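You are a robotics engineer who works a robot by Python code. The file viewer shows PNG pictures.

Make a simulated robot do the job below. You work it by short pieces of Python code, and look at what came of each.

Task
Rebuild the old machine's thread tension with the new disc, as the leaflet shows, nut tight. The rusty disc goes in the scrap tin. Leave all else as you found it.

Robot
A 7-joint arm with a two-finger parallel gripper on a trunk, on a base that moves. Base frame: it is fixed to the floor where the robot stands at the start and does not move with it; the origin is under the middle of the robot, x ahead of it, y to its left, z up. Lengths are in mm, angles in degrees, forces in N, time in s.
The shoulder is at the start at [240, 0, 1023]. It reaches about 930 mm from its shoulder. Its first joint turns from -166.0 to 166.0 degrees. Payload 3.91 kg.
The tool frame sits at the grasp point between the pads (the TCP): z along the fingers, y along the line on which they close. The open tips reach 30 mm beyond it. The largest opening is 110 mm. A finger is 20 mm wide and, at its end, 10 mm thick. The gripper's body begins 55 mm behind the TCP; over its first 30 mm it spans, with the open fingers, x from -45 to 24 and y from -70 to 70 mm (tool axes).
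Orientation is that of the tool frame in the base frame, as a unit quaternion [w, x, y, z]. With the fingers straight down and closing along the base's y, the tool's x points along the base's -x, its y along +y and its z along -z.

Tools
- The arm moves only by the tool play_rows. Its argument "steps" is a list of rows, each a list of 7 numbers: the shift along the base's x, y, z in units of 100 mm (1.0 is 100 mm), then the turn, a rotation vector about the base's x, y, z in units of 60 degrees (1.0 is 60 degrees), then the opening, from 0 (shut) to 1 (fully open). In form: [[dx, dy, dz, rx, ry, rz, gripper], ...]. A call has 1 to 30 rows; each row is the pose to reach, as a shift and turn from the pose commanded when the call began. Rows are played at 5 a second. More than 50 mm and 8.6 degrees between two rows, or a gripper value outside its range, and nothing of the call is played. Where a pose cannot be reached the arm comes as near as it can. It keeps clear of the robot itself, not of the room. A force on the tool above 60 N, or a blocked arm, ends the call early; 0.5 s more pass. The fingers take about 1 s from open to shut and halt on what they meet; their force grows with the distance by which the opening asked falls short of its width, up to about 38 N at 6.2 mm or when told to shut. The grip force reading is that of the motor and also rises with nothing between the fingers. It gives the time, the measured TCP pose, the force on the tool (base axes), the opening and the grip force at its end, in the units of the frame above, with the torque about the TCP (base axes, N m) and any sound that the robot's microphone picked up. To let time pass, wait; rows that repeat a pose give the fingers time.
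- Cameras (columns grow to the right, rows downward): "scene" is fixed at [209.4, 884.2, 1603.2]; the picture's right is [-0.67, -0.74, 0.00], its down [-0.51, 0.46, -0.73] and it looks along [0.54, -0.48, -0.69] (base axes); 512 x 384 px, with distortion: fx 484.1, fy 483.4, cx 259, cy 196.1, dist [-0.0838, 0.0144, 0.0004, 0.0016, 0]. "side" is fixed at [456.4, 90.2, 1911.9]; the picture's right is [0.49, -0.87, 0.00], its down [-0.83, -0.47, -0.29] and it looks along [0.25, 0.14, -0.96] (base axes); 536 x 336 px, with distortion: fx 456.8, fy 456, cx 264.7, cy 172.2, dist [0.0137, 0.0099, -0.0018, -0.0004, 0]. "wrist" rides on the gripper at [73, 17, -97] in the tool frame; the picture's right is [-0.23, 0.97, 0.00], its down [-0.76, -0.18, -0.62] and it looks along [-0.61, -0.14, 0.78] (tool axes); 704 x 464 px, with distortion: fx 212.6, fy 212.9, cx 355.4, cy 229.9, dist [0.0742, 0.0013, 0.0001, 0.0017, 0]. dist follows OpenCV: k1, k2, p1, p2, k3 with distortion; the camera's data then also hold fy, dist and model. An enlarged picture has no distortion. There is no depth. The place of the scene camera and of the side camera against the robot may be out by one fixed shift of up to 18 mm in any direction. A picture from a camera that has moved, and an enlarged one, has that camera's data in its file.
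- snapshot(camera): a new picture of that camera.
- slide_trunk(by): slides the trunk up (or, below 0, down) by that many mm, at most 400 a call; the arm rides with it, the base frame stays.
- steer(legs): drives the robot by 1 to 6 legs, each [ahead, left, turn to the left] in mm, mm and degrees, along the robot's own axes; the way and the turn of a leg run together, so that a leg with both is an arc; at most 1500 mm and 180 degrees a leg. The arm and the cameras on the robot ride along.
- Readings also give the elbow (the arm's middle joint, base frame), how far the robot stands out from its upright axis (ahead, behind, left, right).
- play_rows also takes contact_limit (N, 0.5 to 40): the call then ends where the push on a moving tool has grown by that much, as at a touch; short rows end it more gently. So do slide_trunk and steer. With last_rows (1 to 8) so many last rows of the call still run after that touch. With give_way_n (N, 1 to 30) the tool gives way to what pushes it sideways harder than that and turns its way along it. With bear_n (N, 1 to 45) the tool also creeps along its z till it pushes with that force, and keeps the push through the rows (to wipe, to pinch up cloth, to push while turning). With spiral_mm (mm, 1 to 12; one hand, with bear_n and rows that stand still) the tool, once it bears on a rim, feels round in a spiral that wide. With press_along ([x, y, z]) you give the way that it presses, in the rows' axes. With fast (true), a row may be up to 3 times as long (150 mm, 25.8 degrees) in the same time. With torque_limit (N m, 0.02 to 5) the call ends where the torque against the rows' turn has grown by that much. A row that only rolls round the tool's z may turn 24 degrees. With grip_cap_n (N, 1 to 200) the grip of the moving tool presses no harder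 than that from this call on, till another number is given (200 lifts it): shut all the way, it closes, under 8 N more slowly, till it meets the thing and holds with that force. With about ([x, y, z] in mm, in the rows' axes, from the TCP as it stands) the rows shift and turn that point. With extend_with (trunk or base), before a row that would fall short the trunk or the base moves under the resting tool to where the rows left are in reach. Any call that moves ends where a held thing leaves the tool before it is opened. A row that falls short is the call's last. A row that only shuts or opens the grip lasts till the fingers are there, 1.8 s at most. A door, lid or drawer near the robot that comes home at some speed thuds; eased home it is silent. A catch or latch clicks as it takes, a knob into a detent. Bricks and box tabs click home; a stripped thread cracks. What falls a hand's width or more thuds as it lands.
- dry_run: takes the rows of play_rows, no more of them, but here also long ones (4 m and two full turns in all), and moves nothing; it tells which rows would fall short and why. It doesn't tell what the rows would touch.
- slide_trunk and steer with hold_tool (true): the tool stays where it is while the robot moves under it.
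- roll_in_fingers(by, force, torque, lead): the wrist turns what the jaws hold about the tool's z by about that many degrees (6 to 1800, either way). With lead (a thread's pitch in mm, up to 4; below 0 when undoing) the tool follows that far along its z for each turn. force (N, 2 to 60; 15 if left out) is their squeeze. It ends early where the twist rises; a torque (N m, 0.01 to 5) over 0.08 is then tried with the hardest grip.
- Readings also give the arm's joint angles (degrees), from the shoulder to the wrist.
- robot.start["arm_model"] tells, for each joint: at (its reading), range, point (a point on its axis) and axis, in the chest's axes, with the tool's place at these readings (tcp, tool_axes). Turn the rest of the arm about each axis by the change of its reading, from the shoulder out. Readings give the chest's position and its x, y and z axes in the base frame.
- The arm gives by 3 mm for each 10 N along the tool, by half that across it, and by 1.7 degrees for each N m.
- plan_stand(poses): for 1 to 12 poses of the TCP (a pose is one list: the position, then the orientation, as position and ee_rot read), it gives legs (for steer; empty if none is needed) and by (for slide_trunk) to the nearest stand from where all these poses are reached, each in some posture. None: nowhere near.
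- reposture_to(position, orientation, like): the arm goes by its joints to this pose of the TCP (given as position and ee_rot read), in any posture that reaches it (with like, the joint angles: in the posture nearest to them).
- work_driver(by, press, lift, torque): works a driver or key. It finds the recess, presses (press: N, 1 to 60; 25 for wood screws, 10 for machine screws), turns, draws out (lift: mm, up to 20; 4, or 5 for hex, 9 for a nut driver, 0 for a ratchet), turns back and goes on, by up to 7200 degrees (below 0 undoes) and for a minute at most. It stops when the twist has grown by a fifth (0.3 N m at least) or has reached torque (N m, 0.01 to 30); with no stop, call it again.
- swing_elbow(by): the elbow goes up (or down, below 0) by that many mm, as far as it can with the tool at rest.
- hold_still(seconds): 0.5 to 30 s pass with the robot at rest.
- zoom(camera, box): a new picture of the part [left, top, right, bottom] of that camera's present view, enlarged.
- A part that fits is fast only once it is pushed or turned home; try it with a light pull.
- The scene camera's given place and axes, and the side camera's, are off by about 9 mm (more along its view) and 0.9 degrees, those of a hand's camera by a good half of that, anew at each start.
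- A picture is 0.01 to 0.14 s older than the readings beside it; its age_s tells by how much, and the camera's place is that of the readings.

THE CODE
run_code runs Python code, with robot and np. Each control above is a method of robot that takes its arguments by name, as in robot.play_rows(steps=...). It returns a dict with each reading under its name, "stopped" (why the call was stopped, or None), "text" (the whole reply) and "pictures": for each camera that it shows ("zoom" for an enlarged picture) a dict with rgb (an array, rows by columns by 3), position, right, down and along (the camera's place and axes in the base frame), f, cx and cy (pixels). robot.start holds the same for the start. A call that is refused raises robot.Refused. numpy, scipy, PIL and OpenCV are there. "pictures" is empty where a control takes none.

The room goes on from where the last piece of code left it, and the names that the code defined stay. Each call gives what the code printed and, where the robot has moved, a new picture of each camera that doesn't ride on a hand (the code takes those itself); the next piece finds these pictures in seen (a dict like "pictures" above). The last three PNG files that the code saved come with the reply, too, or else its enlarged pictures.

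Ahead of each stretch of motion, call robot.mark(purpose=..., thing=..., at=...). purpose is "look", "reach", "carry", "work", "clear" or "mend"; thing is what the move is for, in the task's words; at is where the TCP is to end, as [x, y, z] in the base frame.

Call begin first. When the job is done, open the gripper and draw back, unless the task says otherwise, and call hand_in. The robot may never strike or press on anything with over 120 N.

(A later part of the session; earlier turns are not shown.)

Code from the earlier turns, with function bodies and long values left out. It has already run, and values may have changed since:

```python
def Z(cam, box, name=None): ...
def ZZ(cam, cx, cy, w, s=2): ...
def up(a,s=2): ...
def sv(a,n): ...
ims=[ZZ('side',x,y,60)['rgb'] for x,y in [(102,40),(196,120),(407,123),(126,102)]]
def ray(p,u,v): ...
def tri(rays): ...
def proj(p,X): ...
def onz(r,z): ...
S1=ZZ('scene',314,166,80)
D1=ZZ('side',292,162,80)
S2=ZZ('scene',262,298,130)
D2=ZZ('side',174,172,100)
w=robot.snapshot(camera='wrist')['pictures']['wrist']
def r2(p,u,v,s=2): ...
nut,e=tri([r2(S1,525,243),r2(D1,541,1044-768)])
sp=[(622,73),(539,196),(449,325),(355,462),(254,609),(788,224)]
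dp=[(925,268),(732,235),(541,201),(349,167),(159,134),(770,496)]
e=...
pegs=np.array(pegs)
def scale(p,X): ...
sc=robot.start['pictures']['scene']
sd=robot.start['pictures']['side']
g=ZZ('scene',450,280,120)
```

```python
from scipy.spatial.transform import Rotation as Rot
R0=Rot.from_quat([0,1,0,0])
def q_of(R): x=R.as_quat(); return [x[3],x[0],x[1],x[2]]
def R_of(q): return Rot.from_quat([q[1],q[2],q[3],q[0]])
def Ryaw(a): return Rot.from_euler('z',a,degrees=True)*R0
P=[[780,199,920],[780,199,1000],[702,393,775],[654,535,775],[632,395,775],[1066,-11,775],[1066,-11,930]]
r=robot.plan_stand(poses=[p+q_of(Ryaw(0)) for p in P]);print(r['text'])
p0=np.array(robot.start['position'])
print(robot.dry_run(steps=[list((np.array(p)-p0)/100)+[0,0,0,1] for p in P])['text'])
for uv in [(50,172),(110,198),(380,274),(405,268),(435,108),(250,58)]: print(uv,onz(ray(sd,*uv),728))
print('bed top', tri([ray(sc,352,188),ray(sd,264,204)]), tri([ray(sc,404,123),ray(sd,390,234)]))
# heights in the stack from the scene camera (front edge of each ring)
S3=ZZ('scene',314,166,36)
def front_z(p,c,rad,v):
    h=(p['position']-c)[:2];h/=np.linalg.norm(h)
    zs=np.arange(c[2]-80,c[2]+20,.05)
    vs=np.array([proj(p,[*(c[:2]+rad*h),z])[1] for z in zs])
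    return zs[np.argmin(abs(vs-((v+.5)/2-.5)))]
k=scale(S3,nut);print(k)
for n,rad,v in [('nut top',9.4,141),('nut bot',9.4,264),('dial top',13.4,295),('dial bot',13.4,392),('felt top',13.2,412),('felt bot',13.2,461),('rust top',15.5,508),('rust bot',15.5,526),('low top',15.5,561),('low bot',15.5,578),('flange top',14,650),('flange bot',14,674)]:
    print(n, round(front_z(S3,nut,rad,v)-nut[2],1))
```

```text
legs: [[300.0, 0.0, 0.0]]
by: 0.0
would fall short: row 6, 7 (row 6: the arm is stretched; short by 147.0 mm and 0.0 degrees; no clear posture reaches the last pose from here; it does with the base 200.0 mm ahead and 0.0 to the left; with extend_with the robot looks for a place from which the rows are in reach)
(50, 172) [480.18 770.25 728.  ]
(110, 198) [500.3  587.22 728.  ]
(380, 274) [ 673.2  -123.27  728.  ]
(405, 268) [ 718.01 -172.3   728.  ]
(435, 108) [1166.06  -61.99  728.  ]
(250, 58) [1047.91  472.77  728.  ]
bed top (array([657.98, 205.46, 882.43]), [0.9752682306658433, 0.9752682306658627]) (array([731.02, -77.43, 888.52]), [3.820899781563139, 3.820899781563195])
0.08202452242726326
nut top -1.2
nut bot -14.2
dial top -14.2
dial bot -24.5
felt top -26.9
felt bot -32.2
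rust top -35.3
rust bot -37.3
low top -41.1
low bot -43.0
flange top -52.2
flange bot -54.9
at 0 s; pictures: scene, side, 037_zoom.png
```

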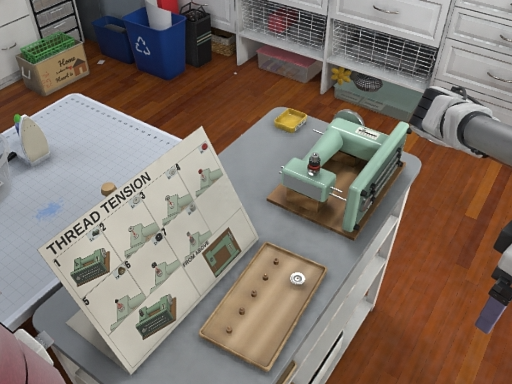

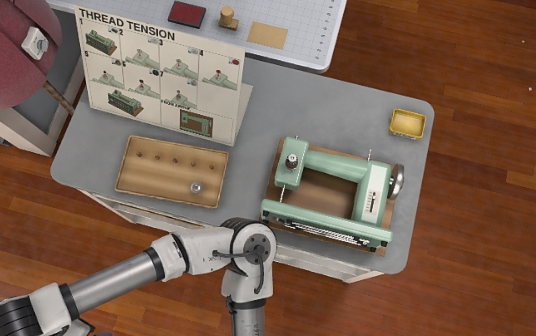

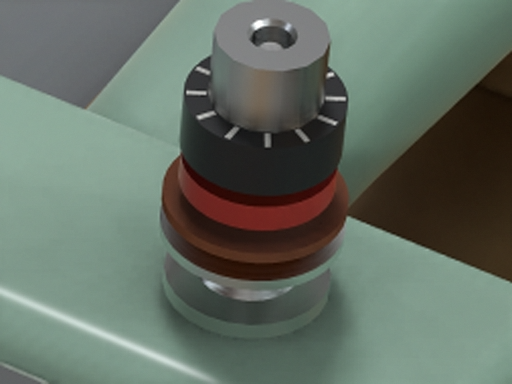

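```python
def projd(p,X):
    d=np.array(X)-p['position']; z=d@p['along']; x=d@p['right']/z; y=d@p['down']/z
    k1,k2,p1,p2,k3=p['dist']; r=x*x+y*y; s=1+k1*r+k2*r*r+k3*r**3
    return np.array([p['cx']+p['f']*(x*s+2*p1*x*y+p2*(r+2*x*x)), p['cy']+p['fy']*(y*s+p1*(r+2*y*y)+2*p2*x*y)])
def ZA(cam,X,w):
    u,v=projd(sc if cam=='scene' else sd,X); return ZZ(cam,u,v,w)
REF={}
for i in range(6):
    REF['s%d'%i]=ZA('scene',pegs[i]-[0,0,6],36); REF['d%d'%i]=ZA('side',pegs[i]-[0,0,6],36)
REF['stin']=ZA('scene',[1066,-11,760],50);REF['dtin']=ZA('side',[1066,-11,760],60)
REF['snut']=ZA('scene',nut-[0,0,25],44);REF['dnut']=ZA('side',nut-[0,0,25],36)
sv(np.vstack([np.hstack([REF['s%d'%i]['rgb'][92:292,156:356] for i in range(6)]),np.hstack([REF['d%d'%i]['rgb'][66:266,168:368] for i in range(6)])]),'a.png')
sv(np.vstack([REF['stin']['rgb'],REF['dtin']['rgb'][:,:512]]),'b.png')
for uv in [(220,65),(297,41),(445,108),(288,191)]: print(onz(ray(w,*uv),0))
```

```text
[  87.16 -186.95    0.  ]
[ 90.51 170.38   0.  ]
[480.44 771.97   0.  ]
[ 722.57 -155.57    0.  ]
at 0 s; pictures: a.png, b.png
```

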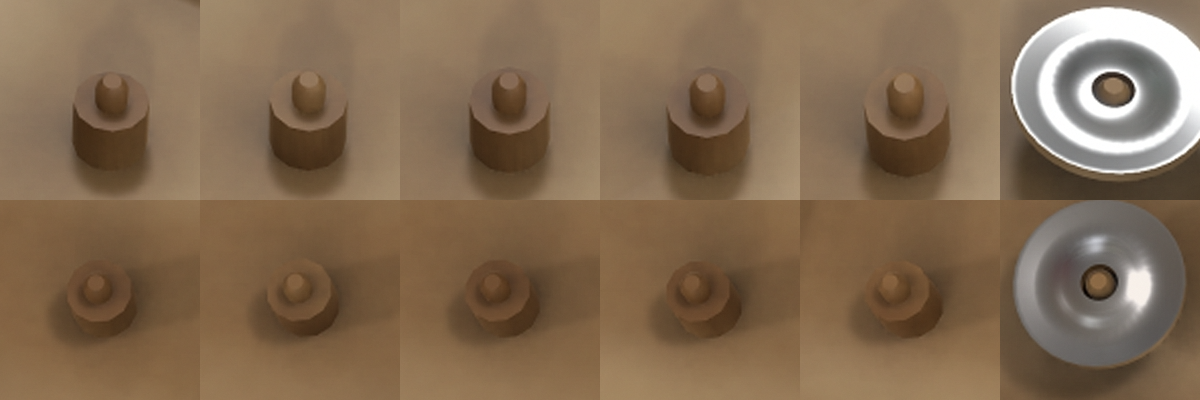

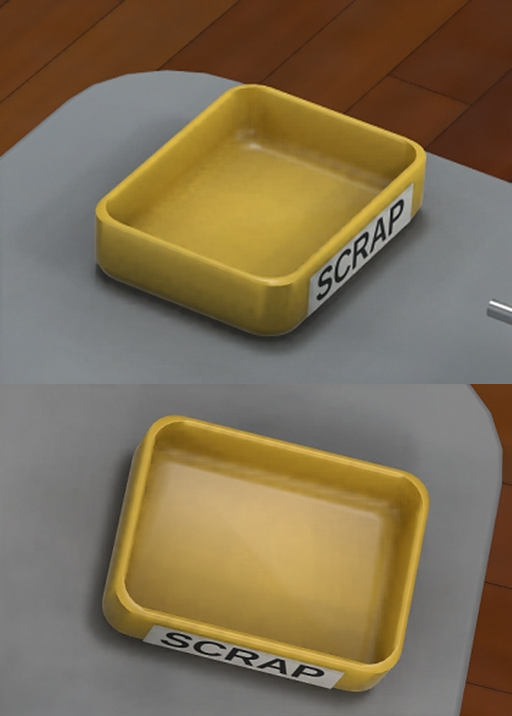

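```python
LAST=[robot.start]
def show(r,full=False):
    LAST[0]=r
    if full: print(r['text']); return r
    R=R_of(r['ee_rot']); e=(R*R0.inv()).as_euler('ZYX',degrees=True)
    print('t',r['clock'],'pos',r['position'],'yaw/pitch/roll',e,'F',r['contact_force'],'T',r['wrist_torque'],'w',r['grip_width'],'gf',r['grip_force'],'stop',r['stopped'], {k:v for k,v in r.items() if k not in robot.start})
    return r
robot.mark(purpose='reach',thing='nut',at=[465,372,1072])
r=show(robot.steer(legs=[[185,0,0]]),True)
p0=np.array(r['position'])
P=[[780,199,1000],[780,199,920],[780,199,980],[702,393,900],[702,393,775],[654,535,775],[632,395,775],[780,199,980],[1060,-8,960],[1060,-8,775]]
print(robot.dry_run(steps=[list((np.array(p)-p0)/100)+[0,0,-80/60,1] for p in P])['text'])
```

```text
clock: 1.8
position: [466.2, 374.0, 1073.2]
ee_rot: [0.001, 0.0, 1.0, 0.0]
contact_force: [0.7, -0.2, 0.7]
wrist_torque: [0.01, 0.03, 0.0]
grip_width: 110.0
grip_force: 0.0
joint angles: [-24.9, 104.0, -58.0, 113.4, -62.6, 112.1, -32.2]
elbow: [726.1, 170.9, 1128.3]
trunk travel left (down, up): [-538.0, 145.0]
robot x, y, heading: [183.6, -0.1, 0.1]
stands out: [608.0, 340.0, 443.0, 340.0]
chest position: [326.7, -0.0, 1021.8]
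chest axes: [[1.0, 0.0, -0.0004], [0.0, 1.0, 0.0], [0.0004, 0.0, 1.0]]
every row is in reach
at 2 s; pictures: scene, side
```

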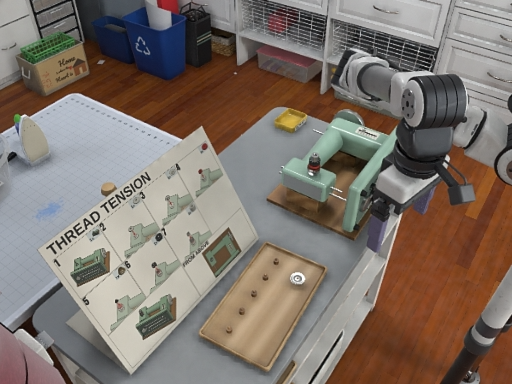

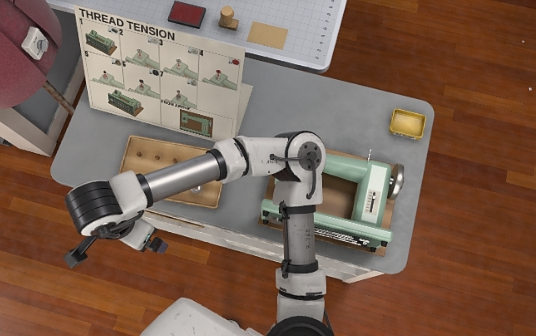

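```python
ST={'p':np.array(LAST[0]['position'],float),'R':R_of(LAST[0]['ee_rot']),'g':110.}
def sync(r=None):
    r=r or LAST[0]; ST['p']=np.array(r['position'],float); ST['R']=R_of(r['ee_rot'])
def dense(pts,rad):
    pts=[np.array(p,float) for p in pts]; out=[pts[0]]
    for i in range(1,len(pts)-1):
        a,b,c=pts[i-1],pts[i],pts[i+1]
        la,lc=np.linalg.norm(a-b),np.linalg.norm(c-b)
        rr=rad[i-1] if hasattr(rad,'__len__') else rad
        A=b+(a-b)/la*min(rr,la*(.5 if i>1 else 1)); C=b+(c-b)/lc*min(rr,lc*(.5 if i<len(pts)-2 else 1))
        for t in np.linspace(0,1,15): out.append((1-t)**2*A+2*t*(1-t)*b+t*t*C)
    out.append(pts[-1]); return np.array(out)
def rows_for(pts,yaw=None,g=None,step=35,rad=30,n=None,R=None,gwin=(0,1),rwin=(0,1)):
    D=dense([ST['p']]+list(pts),rad); s=np.r_[0,np.cumsum(np.linalg.norm(np.diff(D,axis=0),axis=1))]
    Rt=R if R is not None else (ST['R'] if yaw is None else Ryaw(yaw)); rv=(Rt*ST['R'].inv()).as_rotvec(degrees=True)
    g1=ST['g'] if g is None else g
    if n is None: n=int(min(30,max(2,np.ceil(s[-1]*1.5/step),np.ceil(np.linalg.norm(rv)*1.5/8/(rwin[1]-rwin[0])))))
    rows=[]
    for i in range(1,n+1):
        t=i/n; u=3*t*t-2*t**3
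        p=np.array([np.interp(u*s[-1],s,D[:,k]) for k in range(3)])
        ug=np.clip((u-gwin[0])/(gwin[1]-gwin[0]),0,1); ur=np.clip((u-rwin[0])/(rwin[1]-rwin[0]),0,1)
        rows.append([float(x) for x in [*((p-ST['p'])/100),*(rv*ur/60),(ST['g']+(g1-ST['g'])*ug)/110]])
    return rows,Rt,g1
def go(pts,yaw=None,g=None,step=35,rad=30,n=None,R=None,gwin=(0,1),rwin=(0,1),full=False,**kw):
    if not hasattr(pts[0],'__len__'): pts=[pts]
    rows,Rt,g1=rows_for(pts,yaw,g,step,rad,n,R,gwin,rwin)
    r=robot.play_rows(steps=rows,**kw); show(r,full)
    ST['g']=g1
    if r['stopped']: sync(r)
    else: ST['p']=np.array(pts[-1],float); ST['R']=Rt
    print('   cmd',ST['p'],'meas-cmd',np.array(r['position'])-ST['p'])
    return r
def WZ(X,wd=117):
    w=robot.snapshot(camera='wrist')['pictures']['wrist']
    u,v=projd(w,X); p=ZZ('wrist',u,v,wd)
    p=dict(p); p['tcp']=np.array(LAST[0]['position'],float); p['q']=LAST[0]['ee_rot']; p['cmd']=ST['p'].copy(); p['cmdR']=ST['R']; p['full']=w
    return p
W0=WZ(pegs[5],200)
robot.mark(purpose='reach',thing='nut',at=[780,199,990])
r=go([[770,205,1040],[780,199,990]],yaw=-80,g=42,rad=60,step=40,full=True)
W1=WZ(nut-[0,0,15]); sv(up(W1['rgb'],1.5),'a.png'); sv(up(W1['full']['rgb'],1.5),'b.png')
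C1=ZA('scene',nut+[0,0,30],85); sv(up(C1['rgb']),'c.png')
print({k:(np.array(v).tolist() if k not in('cmdR',) else 0) for k,v in W1.items() if k not in('rgb','full')})
```

```text
clock: 5.5
position: [781.5, 197.0, 990.3]
ee_rot: [-0.001, 0.643, 0.766, -0.002]
contact_force: [-0.8, 0.0, 1.2]
wrist_torque: [0.0, 0.04, 0.02]
grip_width: 42.4
grip_force: 0.0
joint angles: [32.3, 105.5, -72.3, 116.1, -67.9, 98.3, -12.1]
elbow: [737.1, -154.6, 1127.1]
joints allow a turn about the tool's z of: [190.0, -160.0]
trunk travel left (down, up): [-538.0, 145.0]
robot x, y, heading: [187.0, -2.7, 0.0]
stands out: [653.0, 340.0, 340.0, 340.0]
chest position: [327.8, 0.4, 1023.6]
chest axes: [[1.0, 0.0, 0.0], [0.0, 1.0, 0.0], [0.0, 0.0, 1.0]]
   cmd [780. 199. 990.] meas-cmd [ 1.5 -2.   0.3]
{'position': [785.3, 271.7, 1087.6], 'right': [0.9984, -0.0557, -0.0028], 'down': [-0.0418, -0.7804, 0.6239], 'along': [-0.0369, -0.6229, -0.7814], 'f': 1288.9, 'cx': 353.7, 'cy': 662.4, 'age_s': 0.053, 'tcp': [781.5, 197.0, 990.3], 'q': [-0.001, 0.643, 0.766, -0.002], 'cmd': [780.0, 199.0, 990.0], 'cmdR': 0}
at 5 s; pictures: scene, side, a.png, b.png, c.png
```

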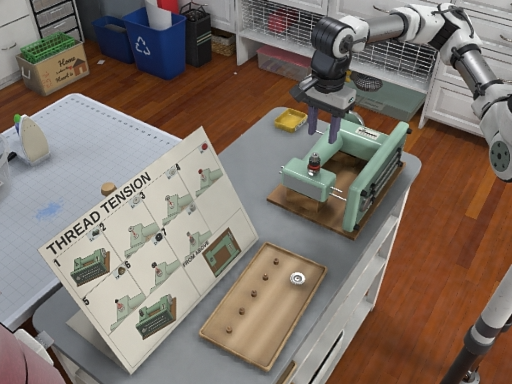

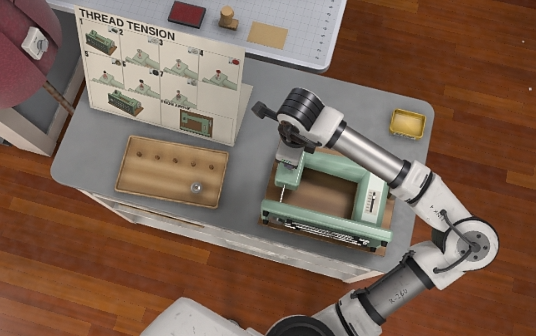

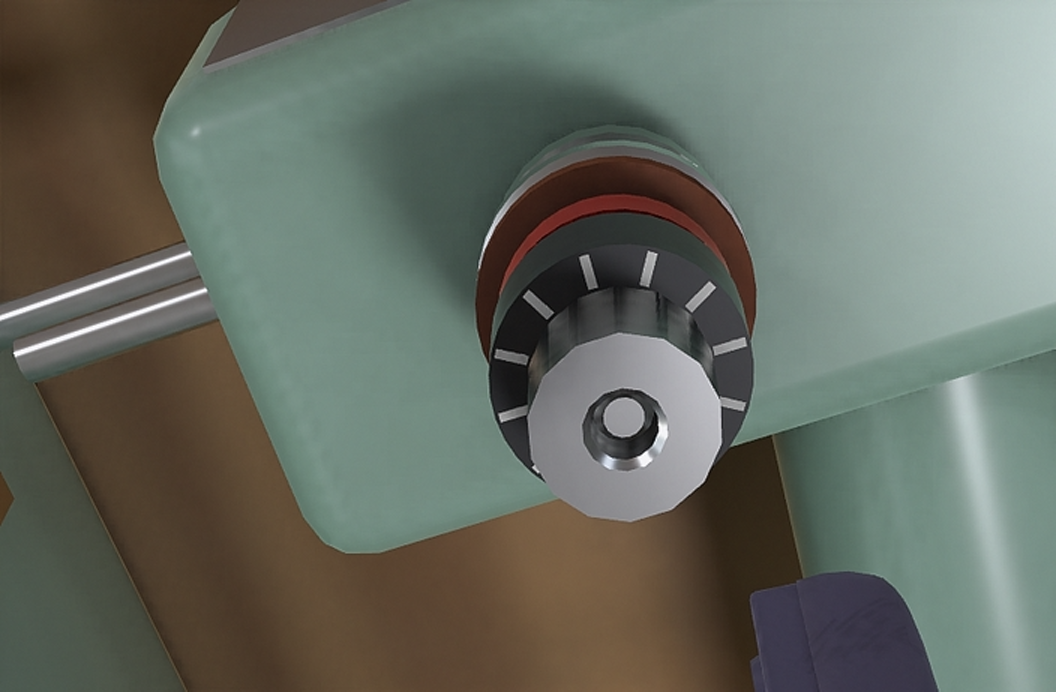

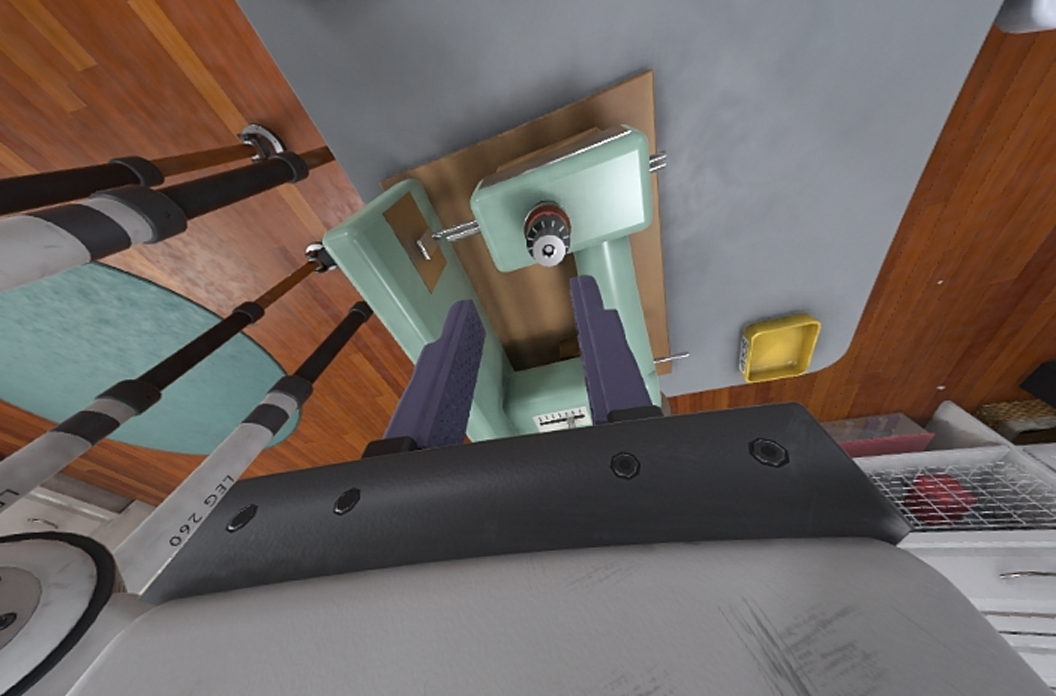

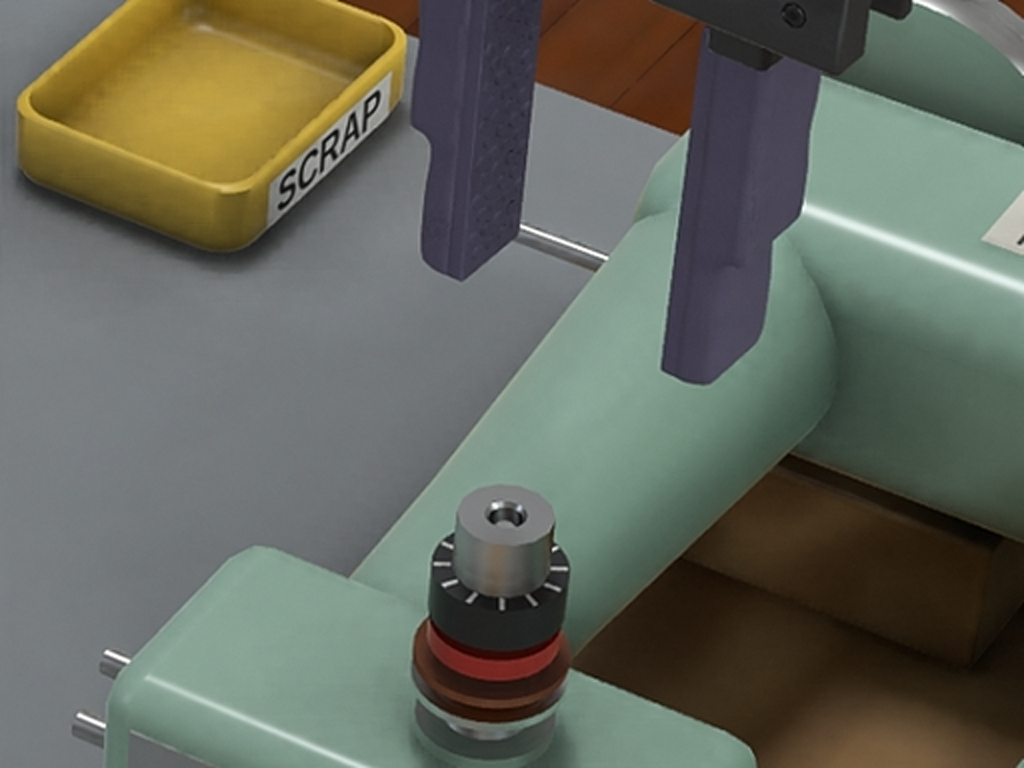

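```python
def T2B(x,p=None,R=None): return (ST['p'] if p is None else np.array(p))+(R or ST['R']).apply(x)
FL=WZ(T2B([0,-22,18]),80);FR=WZ(T2B([0,22,18]),80)
C2=ZA('scene',T2B([0,0,30])+[-8,-8,0],44)
sv(up(FL['rgb'],1.5),'a.png');sv(up(FR['rgb'],1.5),'b.png');sv(up(C2['rgb']),'c.png')
for p in (FL,FR,W1,W0):
    R=R_of(p['q']); print(R.inv().apply(p['position']-p['tcp']),[np.round(R.inv().apply(p[k]),4).tolist() for k in('right','down','along')],p['f'],p['cx'],p['cy'])
```

```text
[ 72.81  16.26 -97.45] [[-0.2279, 0.9737, -0.0012], [-0.762, -0.1791, -0.6223], [-0.6063, -0.1409, 0.7827]] 1864.2 649.5 381.3
[ 72.81  16.26 -97.45] [[-0.2279, 0.9737, -0.0012], [-0.762, -0.1791, -0.6223], [-0.6063, -0.1409, 0.7827]] 1866.9 65.5 497.8
[ 72.81  16.26 -97.45] [[-0.2279, 0.9737, -0.0012], [-0.762, -0.1791, -0.6223], [-0.6063, -0.1409, 0.7827]] 1288.9 353.7 662.4
[ 73.2   17.1  -98.35] [[-0.2291, 0.9734, 0.0003], [-0.7627, -0.1793, -0.6214], [-0.6047, -0.1426, 0.7835]] 755.3 262.7 355.0
at 5 s; pictures: a.png, b.png, c.png
```

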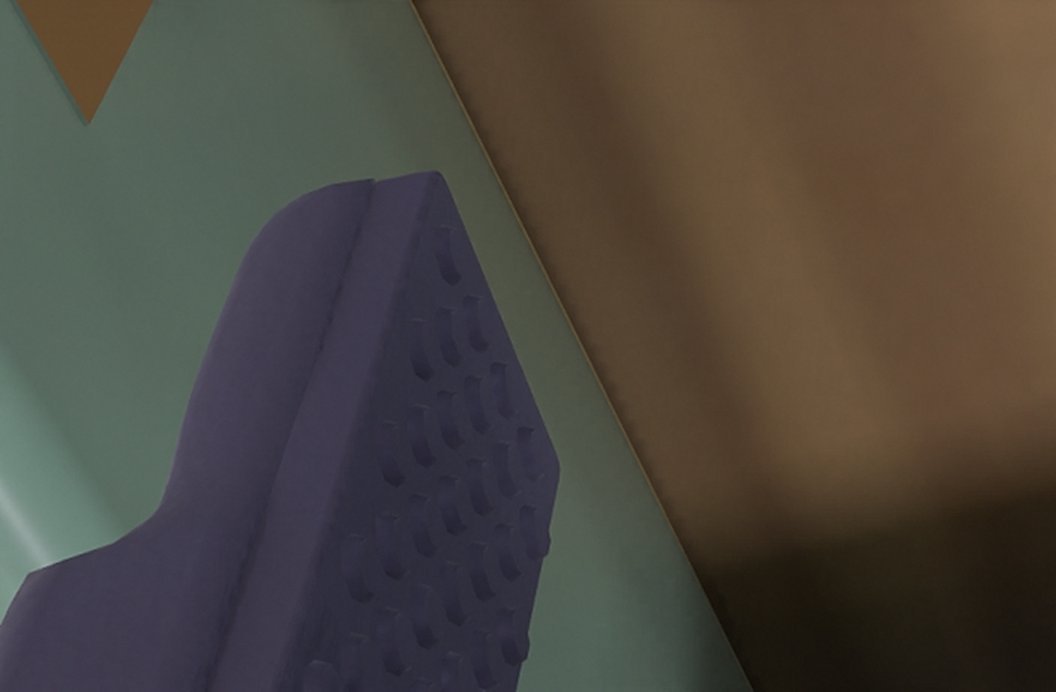

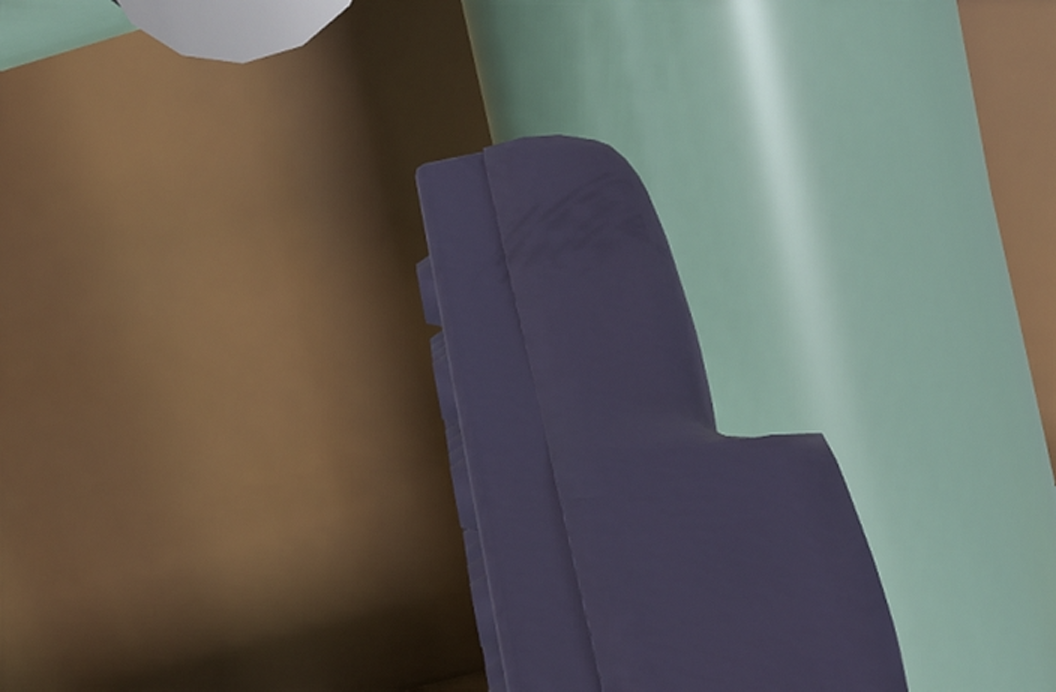

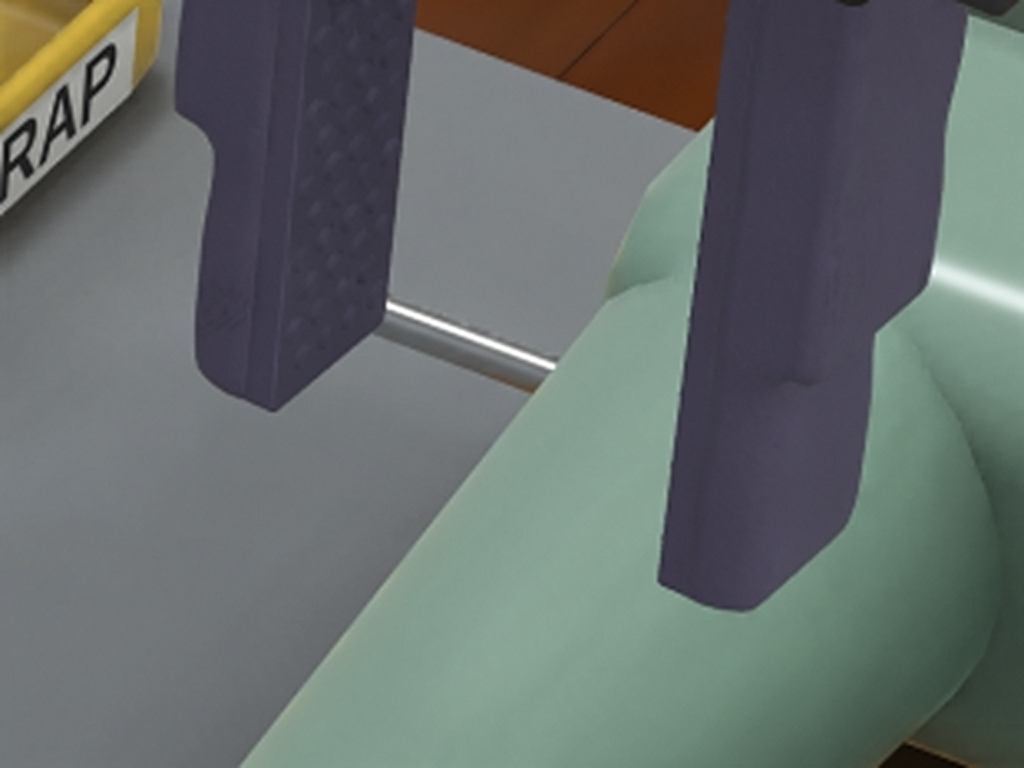

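```python
from scipy.optimize import least_squares
def ortho(M): U,_,V=np.linalg.svd(M); return U@V
def camM(p): return ortho(np.array([p['right'],p['down'],p['along']]).T)
CAM0={'scene':(np.array(S1['position']),camM(S1)),'side':(np.array(D1['position']),camM(D1)),
      'wrist':(np.array([73.,17,-97.5]),ortho(np.array([[-0.2285,0.9735,0],[-0.7623,-0.1792,-0.622],[-0.6055,-0.142,0.783]]).T))}
def nrm(p,u,v,s): return np.array([((u+.5)/s-.5-p['cx'])/p['f'],((v+.5)/s-.5-p['cy'])/p['f']])
STA={}; PTS={}; OBS=[]; CON=[]
def station(name,sig=.35): STA[name]=dict(p=ST['p'].copy(),R=ST['R'],g=LAST[0]['grip_width'],m=np.array(LAST[0]['position']),sig=sig)
def ob(cam,sta,pt,p,u,v,s,mm=.12): OBS.append((cam,sta,pt,nrm(p,u,v,s),mm))
FING={'F++':(1,1),'F-+':(-1,1),'F+-':(1,-1),'F--':(-1,-1)}
def unpack(x):
    i=0;cams={}
    for c in('scene','side','wrist'):
        cams[c]=(CAM0[c][0]+x[i:i+3],Rot.from_rotvec(x[i+3:i+6],degrees=True).as_matrix()@CAM0[c][1]);i+=6
    sh=x[i:i+3];i+=3
    for c in('scene','side'): cams[c]=(cams[c][0]+sh,cams[c][1])
    fg=x[i:i+2];i+=2; sta={};pts={}
    for k,s in STA.items():
        sta[k]=(s['p']+x[i:i+3],(Rot.from_rotvec(x[i+3:i+6],degrees=True)*s['R']).as_matrix());i+=6
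    for k,p in PTS.items(): pts[k]=p+x[i:i+3];i+=3
    return cams,fg,sta,pts
def resid(x,parts=False):
    cams,fg,sta,pts=unpack(x)
    sig=[5]*3+[.55]*3+[5]*3+[.55]*3+[3]*3+[.3]*3+[9]*3+[.5,.7]
    for s in STA.values(): sig+=[s['sig']]*3+[s.get('rsig',.08)]*3
    sig+=[100]*3*len(PTS); out=[]
    for cam,st,pt,uv,mm in OBS:
        if pt in FING:
            a,b=FING[pt]; X=sta[st][0]+sta[st][1]@np.array([a*(10+fg[0]),b*(STA[st]['g']/2+fg[1]),30])
        else: X=pts[pt]
        o,M=cams[cam]
        if cam=='wrist': o=sta[st][0]+sta[st][1]@o; M=sta[st][1]@M
        c=M.T@(X-o); out.append((c[:2]/c[2]-uv)*c[2]/mm)
    con=[np.atleast_1d(f(pts)) for f in CON]
    if parts: return out,con
    return np.concatenate([x/np.array(sig)]+out+con)
SOL={}
def solve(verbose=True):
    n=23+6*len(STA)+3*len(PTS); s=least_squares(resid,np.zeros(n),method='lm')
    cams,fg,sta,pts=unpack(s.x); SOL.update(cams=cams,fg=fg,sta=sta,pts=pts)
    sd_=np.sqrt(np.diag(np.linalg.inv(s.jac.T@s.jac)))
    if verbose:
        print('cost',round(s.cost,1),'cams',s.x[:23])
        i=23
        for k in STA: print(' sta',k,s.x[i:i+6]); i+=6
        for k in PTS: print(' pt',k,pts[k],'+-',sd_[i:i+3]); i+=3
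        o,c=resid(s.x,True)
        for q,e in zip(OBS,o):
            if np.abs(e).max()>2.5: print('  big',q[:3],e*q[4])
station('A')
PTS['nut']=nut.copy()
ob('scene',None,'nut',S3,544,71,2); ob('side',None,'nut',D1,541,1044-768,2,.2); ob('wrist','A','nut',W1,625,427.5,1.5)
for i,(s,d) in enumerate(zip([(111.5,78),(308.5,77),(509.5,79),(707,80),(904.5,80),(1113,85.5)],[(95,282),(294,281),(491.5,283),(691,283),(894,284),(1097.5,281.5)])):
    PTS['p%d'%i]=pegs[i].copy()
    ob('scene',None,'p%d'%i,REF['s%d'%i],s[0]-200*i+156,s[1]+92,1,.2); ob('side',None,'p%d'%i,REF['d%d'%i],d[0]-200*i+168,d[1]-200+66,1,.2)
CON.append(lambda P:np.array([P['p%d'%i][2]-P['p0'][2] for i in range(1,6)])/.15)
ob('wrist','A','F+-',FL,438,169,1.5);ob('wrist','A','F--',FL,561,466,1.5);ob('wrist','A','F++',FR,414,166,1.5)
ob('scene','A','F++',C2,274,412,2);ob('scene','A','F-+',C2,384,322,2,.2);ob('scene','A','F+-',C2,657,582,2)
solve()
```

```text
cost 10.7 cams [ 3.72 -1.1  -3.44  0.27  0.15  0.19 -0.02 -0.12  5.71  0.27  0.26 -0.08  0.66  4.06  3.79  0.01  0.01 -0.05 11.98 -3.97  7.34 -0.43  0.56]
 sta A [-0.02  0.01 -0.01  0.01  0.02  0.01]
 pt nut [792.98 201.1  902.34] +- [0.49 0.56 0.75]
 pt p0 [711.53 396.42 759.73] +- [1.08 1.44 1.75]
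 pt p1 [695.31 443.83 759.75] +- [1.24 1.72 1.75]
 pt p2 [679.02 491.02 759.76] +- [1.41 2.02 1.76]
 pt p3 [663.01 538.43 759.8 ] +- [1.6  2.32 1.76]
 pt p4 [647.11 585.38 759.65] +- [1.79 2.63 1.77]
 pt p5 [641.62 399.22 759.64] +- [1.26 1.55 1.74]
at 5 s; pictures: none, as the robot has not moved
```

```python
robot.mark(purpose='reach',thing='nut',at=[793,201,940])
r=go([[793,201,960],[793,201,940]],g=32,step=20)
def Pw(X,p=None,R=None):
    # world point -> normalised wrist coords (calibrated)
    o,M=SOL['cams']['wrist']; Rm=(R or ST['R']).as_matrix(); p=ST['p'] if p is None else p
    c=(Rm@M).T@(np.array(X)-p-Rm@o); return c[:2]/c[2]
def Pf(cam,X):
    o,M=SOL['cams'][cam]; c=M.T@(np.array(X)-o); return c[:2]/c[2]
def distort(p,xy):
    x,y=xy;k1,k2,p1,p2,k3=p['dist']; r=x*x+y*y; s=1+k1*r+k2*r*r+k3*r**3
    return p['cx']+p['f']*(x*s+2*p1*x*y+p2*(r+2*x*x)), p['cy']+p['fy']*(y*s+p1*(r+2*y*y)+2*p2*x*y)
def LW(X,wd=117): return ZZ('wrist',*distort(w,Pw(X)),wd)
def LS(X,wd=44): return ZZ('scene',*distort(sc,Pf('scene',X)),wd)
def LD(X,wd=44): return ZZ('side',*distort(sd,Pf('side',X)),wd)
station('B')
N=SOL['pts']['nut']
WB=LW(N-[0,0,3],117); SB=LS(N-[0,0,0],48)
sv(up(WB['rgb'],1.5),'a.png');sv(up(SB['rgb']),'b.png')
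def px(p,xy,s): return (np.array([p['cx'],p['cy']])+p['f']*xy+.5)*s-.5
print(px(WB,Pw(N),1.5),px(SB,Pf('scene',N),2))
```

```text
t 6.9 pos [793.6, 199.6, 938.3] yaw/pitch/roll [-80.18   0.16   0.01] F [0.3, 0.0, 0.7] T [-0.02, -0.02, -0.03] w 31.2 gf 0.0 stop None {"joints allow a turn about the tool's z of": [190.0, -160.0]}
   cmd [793. 201. 940.] meas-cmd [ 0.6 -1.4 -1.7]
[526.75 362.28] [511.53 385.35]
at 7 s; pictures: scene, side, a.png, b.png
```

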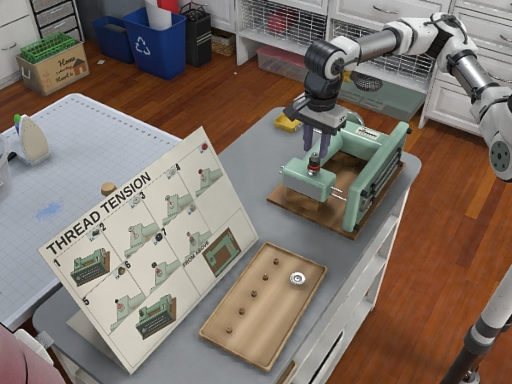

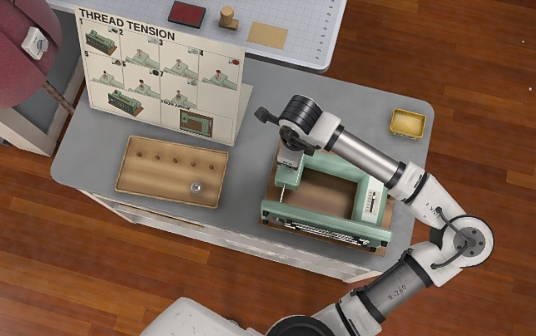

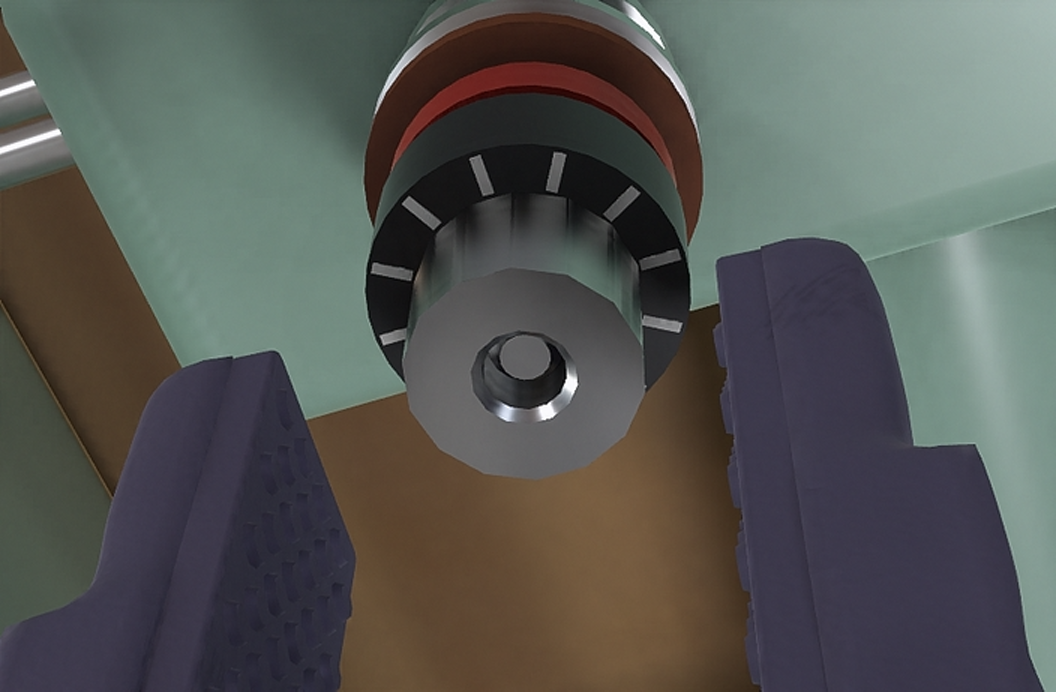

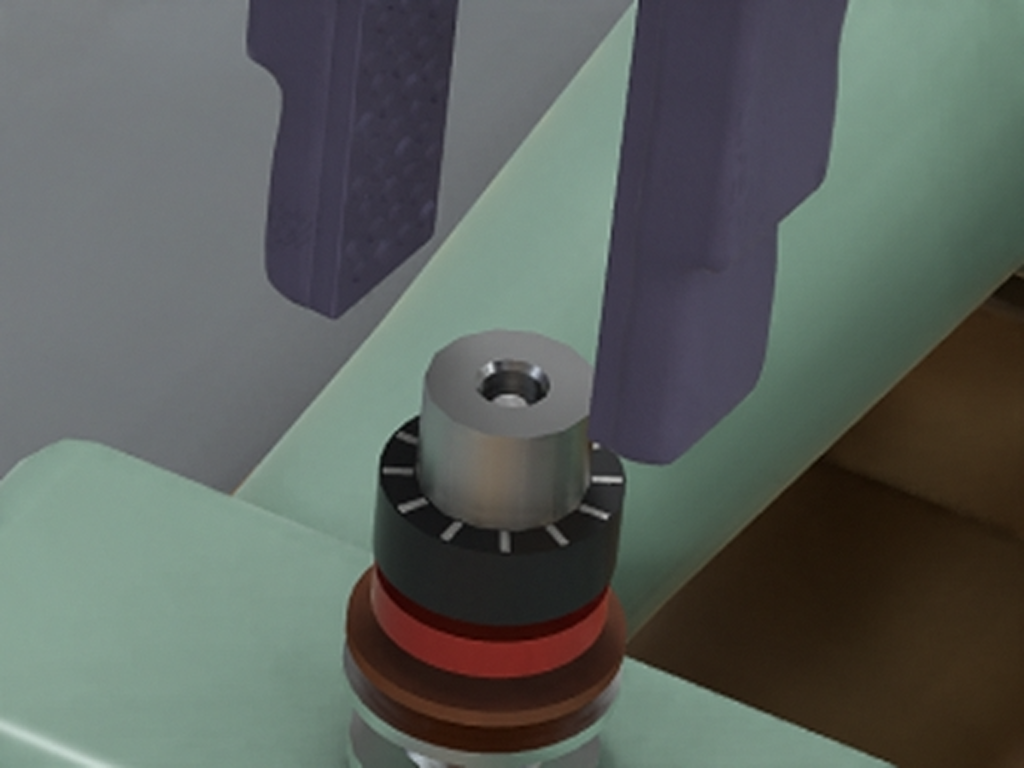

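```python
ob('wrist','B','nut',WB,525,376,1.5);ob('scene',None,'nut',SB,513,383,2)
ob('wrist','B','F+-',WB,278,350,1.5);ob('wrist','B','F--',WB,356,556,1.5);ob('wrist','B','F++',WB,716,258,1.5)
ob('scene','B','F++',SB,334,320,2);ob('scene','B','F-+',SB,434,237,2);ob('scene','B','F+-',SB,588,439,2,.2)
solve()
N=SOL['pts']['nut']
def circ(c,r,n=90): t=np.linspace(0,2*np.pi,n,endpoint=False); return np.array(c)+r*np.c_[np.cos(t),np.sin(t),0*t]
def ext(p,cam,c,r,s):
    U=np.array([px(p,Pw(X) if cam=='wrist' else Pf(cam,X),s) for X in circ(c,r,180)]); return U.min(0),U.max(0)
def fitring(name,wl,wr,wt,sb,WP,SP,c):
    def f(x):
        a,b=ext(WP,'wrist',[c[0],c[1],x[0]],x[1],1.5); a2,b2=ext(SP,'scene',[c[0],c[1],x[0]],x[1],2)
        o=[a[1]-wt,b2[1]-sb]
        if wl: o.append((b[0]-a[0])-(wr-wl))
        return o
    s=least_squares(f,[c[2]-20,12]); print(name,'z',round(s.x[0],2),'rel',round(s.x[0]-c[2],2),'dia',round(2*s.x[1],2),s.fun)
for a in [('nut top',404,645,269,438),('nut bot',0,0,193,529),('dial top',366,690,144,553),('dial bot',0,0,92,626),('felt top',0,0,85,640),('felt bot',0,0,62,677),('rust bot',364,703,14,726)]:
    fitring(*a,WB,SB,N)
```

```text
cost 18.7 cams [ 3.13 -0.6  -4.98  0.11  0.09  0.26  0.4  -0.74  6.8   0.26  0.24  0.05  0.91  4.14  3.95  0.02 -0.12  0.   11.44 -4.35  5.92 -0.44  0.64]
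 sta A [-0.13 -0.42  0.16 -0.02  0.02 -0.01]
 sta B [ 0.11  0.43 -0.17  0.02  0.    0.  ]
 pt nut [792.83 200.58 902.83] +- [0.3  0.34 0.39]
 pt p0 [711.08 395.57 760.14] +- [0.92 1.13 1.24]
 pt p1 [694.75 442.93 760.17] +- [1.06 1.35 1.24]
 pt p2 [678.37 490.06 760.17] +- [1.22 1.58 1.25]
 pt p3 [662.26 537.4  760.21] +- [1.39 1.82 1.26]
 pt p4 [646.26 584.28 760.05] +- [1.56 2.05 1.27]
 pt p5 [641.23 398.26 760.04] +- [1.07 1.23 1.24]
nut top z 903.33 rel 0.5 dia 18.71 [-3.2  -2.93 -0.84]
nut bot z 889.73 rel -13.1 dia 17.53 [-0.  0.]
dial top z 890.44 rel -12.39 dia 26.87 [-1.99 -1.62 -0.59]
dial bot z 879.49 rel -23.34 dia 25.96 [-0. -0.]
felt top z 877.21 rel -25.62 dia 25.29 [-0.  0.]
felt bot z 871.75 rel -31.08 dia 24.93 [ 0. -0.]
rust bot z 867.75 rel -35.08 dia 31.15 [-4.3  -2.92 -1.44]
at 7 s; pictures: none, as the robot has not moved
```

```python
POST=np.array([792.7,200.3])
robot.mark(purpose='reach',thing='nut',at=[*POST,923.2])
r=go([[*POST,923.2]],g=27,step=8)
S_a=LS(N,48)
robot.mark(purpose='work',thing='nut',at=[*POST,924.2])
r=show(robot.roll_in_fingers(by=-360,force=15,torque=1.0,lead=-1),True)
S_b=LS(N,48); W_b=LW(N,117)
sv(up(S_a['rgb']),'a.png');sv(up(S_b['rgb']),'b.png');sv(up(W_b['rgb'],1.5),'c.png')
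```

```text
t 8.0 pos [792.8, 199.5, 923.6] yaw/pitch/roll [-80.18   0.09  -0.07] F [0.2, -0.4, -0.3] T [-0.03, -0.01, 0.01] w 26.9 gf 0.1 stop None {"joints allow a turn about the tool's z of": [190.0, -160.0]}
   cmd [792.7 200.3 923.2] meas-cmd [ 0.1 -0.8  0.4]
clock: 26.3
position: [794.9, 199.8, 925.3]
ee_rot: [-0.002, 0.644, 0.765, 0.0]
contact_force: [-0.1, 0.4, 0.7]
mean force: [-0.1, -0.26, -1.68]
wrist_torque: [0.02, 0.0, 0.0]
grip_width: 28.9
grip_force: 0.1
joint angles: [33.4, 109.3, -84.4, 118.1, -70.3, 85.5, -15.0]
elbow: [727.4, -155.3, 1145.1]
trunk travel left (down, up): [-538.0, 145.0]
robot x, y, heading: [187.0, -2.7, 0.0]
stands out: [666.0, 340.0, 340.0, 340.0]
chest position: [327.5, -0.1, 1021.0]
chest axes: [[1.0, 0.0, 0.0], [0.0, 1.0, 0.0], [0.0, 0.0, 1.0]]
fingers rolled: -360.0
strokes: 4
at 26 s; pictures: scene, side, a.png, b.png, c.png
```

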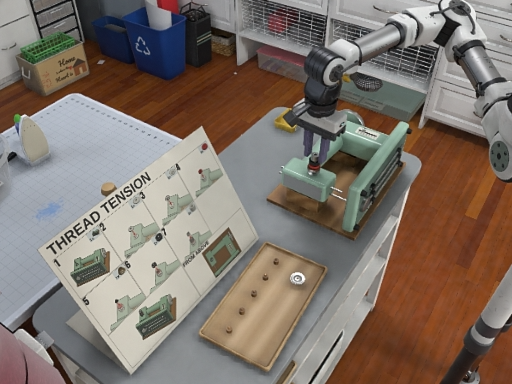

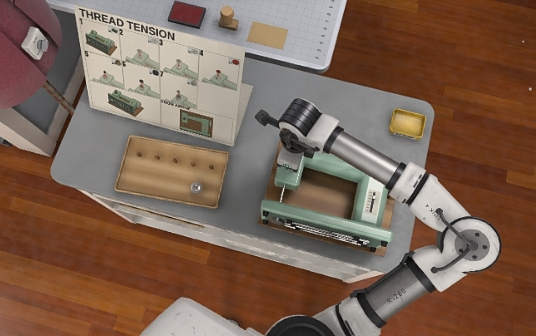

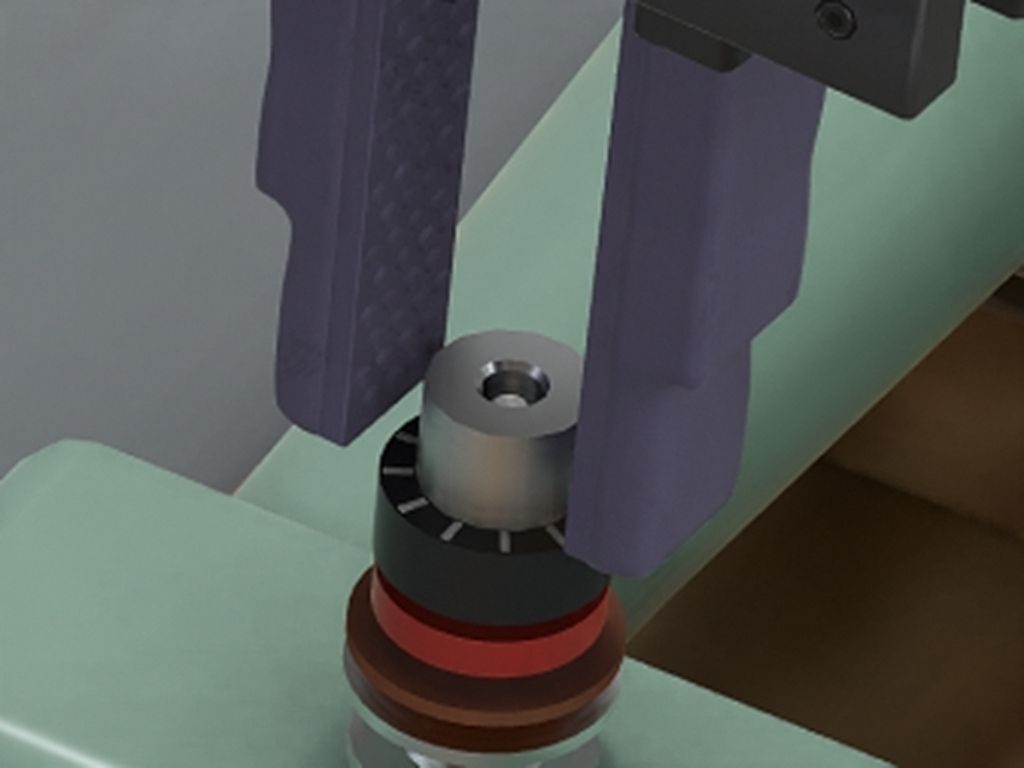

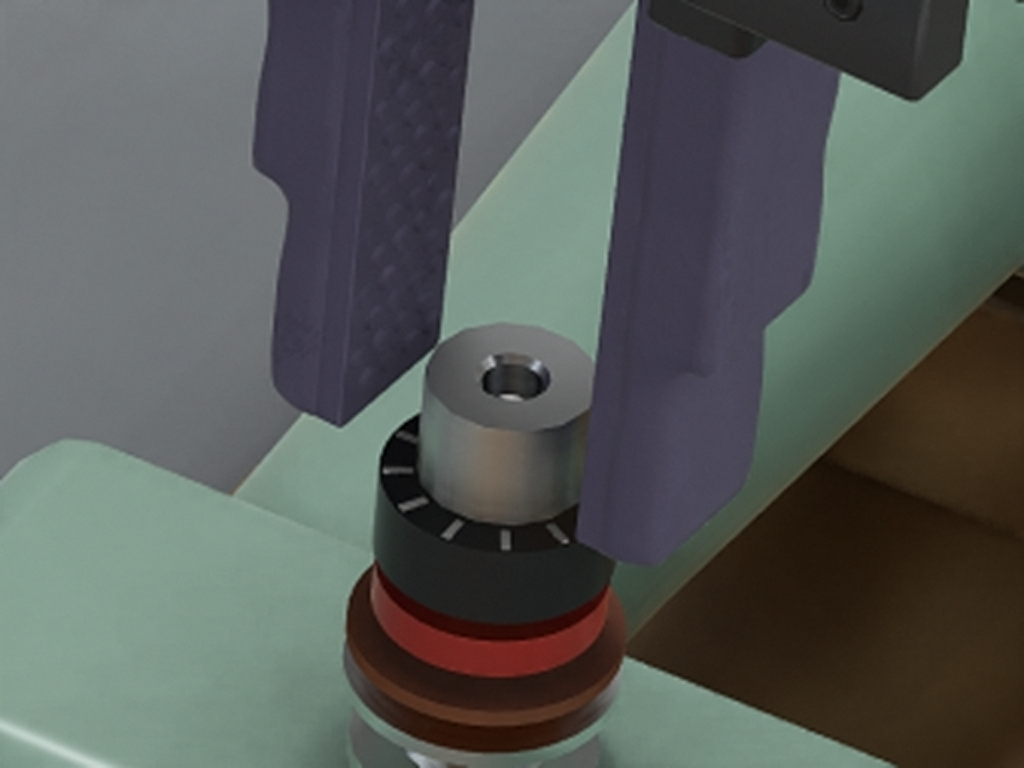

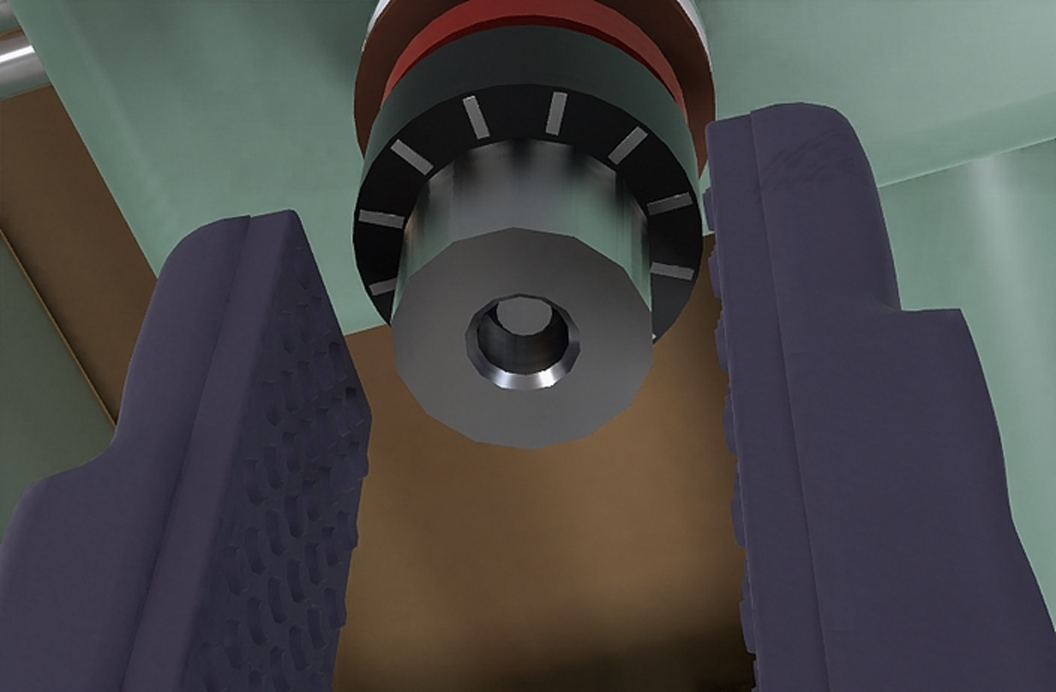

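```python
robot.mark(purpose='work',thing='nut',at=[*POST,930])
r=show(robot.roll_in_fingers(by=-1800,force=15,lead=-1),True)
ST['p']=np.array([*POST,r['position'][2]])
S_b=LS(N,48); W_b=LW(N,117)
sv(up(S_b['rgb']),'b.png');sv(up(W_b['rgb'],1.5),'c.png')
```

```text
clock: 73.1
position: [792.7, 200.0, 932.7]
ee_rot: [-0.005, -0.508, 0.861, -0.003]
contact_force: [0.6, 1.2, -1.0]
wrist_torque: [0.02, 0.01, -0.01]
grip_width: 17.2
grip_force: 14.0
joint angles: [30.3, 96.3, -75.8, 117.2, -77.4, 100.2, -152.4]
elbow: [752.4, -150.4, 1068.2]
trunk travel left (down, up): [-537.0, 145.0]
robot x, y, heading: [187.0, -2.7, 0.0]
stands out: [668.0, 340.0, 340.0, 340.0]
chest position: [327.5, -0.1, 1020.8]
chest axes: [[1.0, 0.0, 0.0], [0.0, 1.0, 0.0], [0.0, 0.0, 1.0]]
fingers rolled: -1220.0
strokes: 8
stopped: it has come off its thread and is still held
at 73 s; pictures: scene, side, b.png, c.png
```

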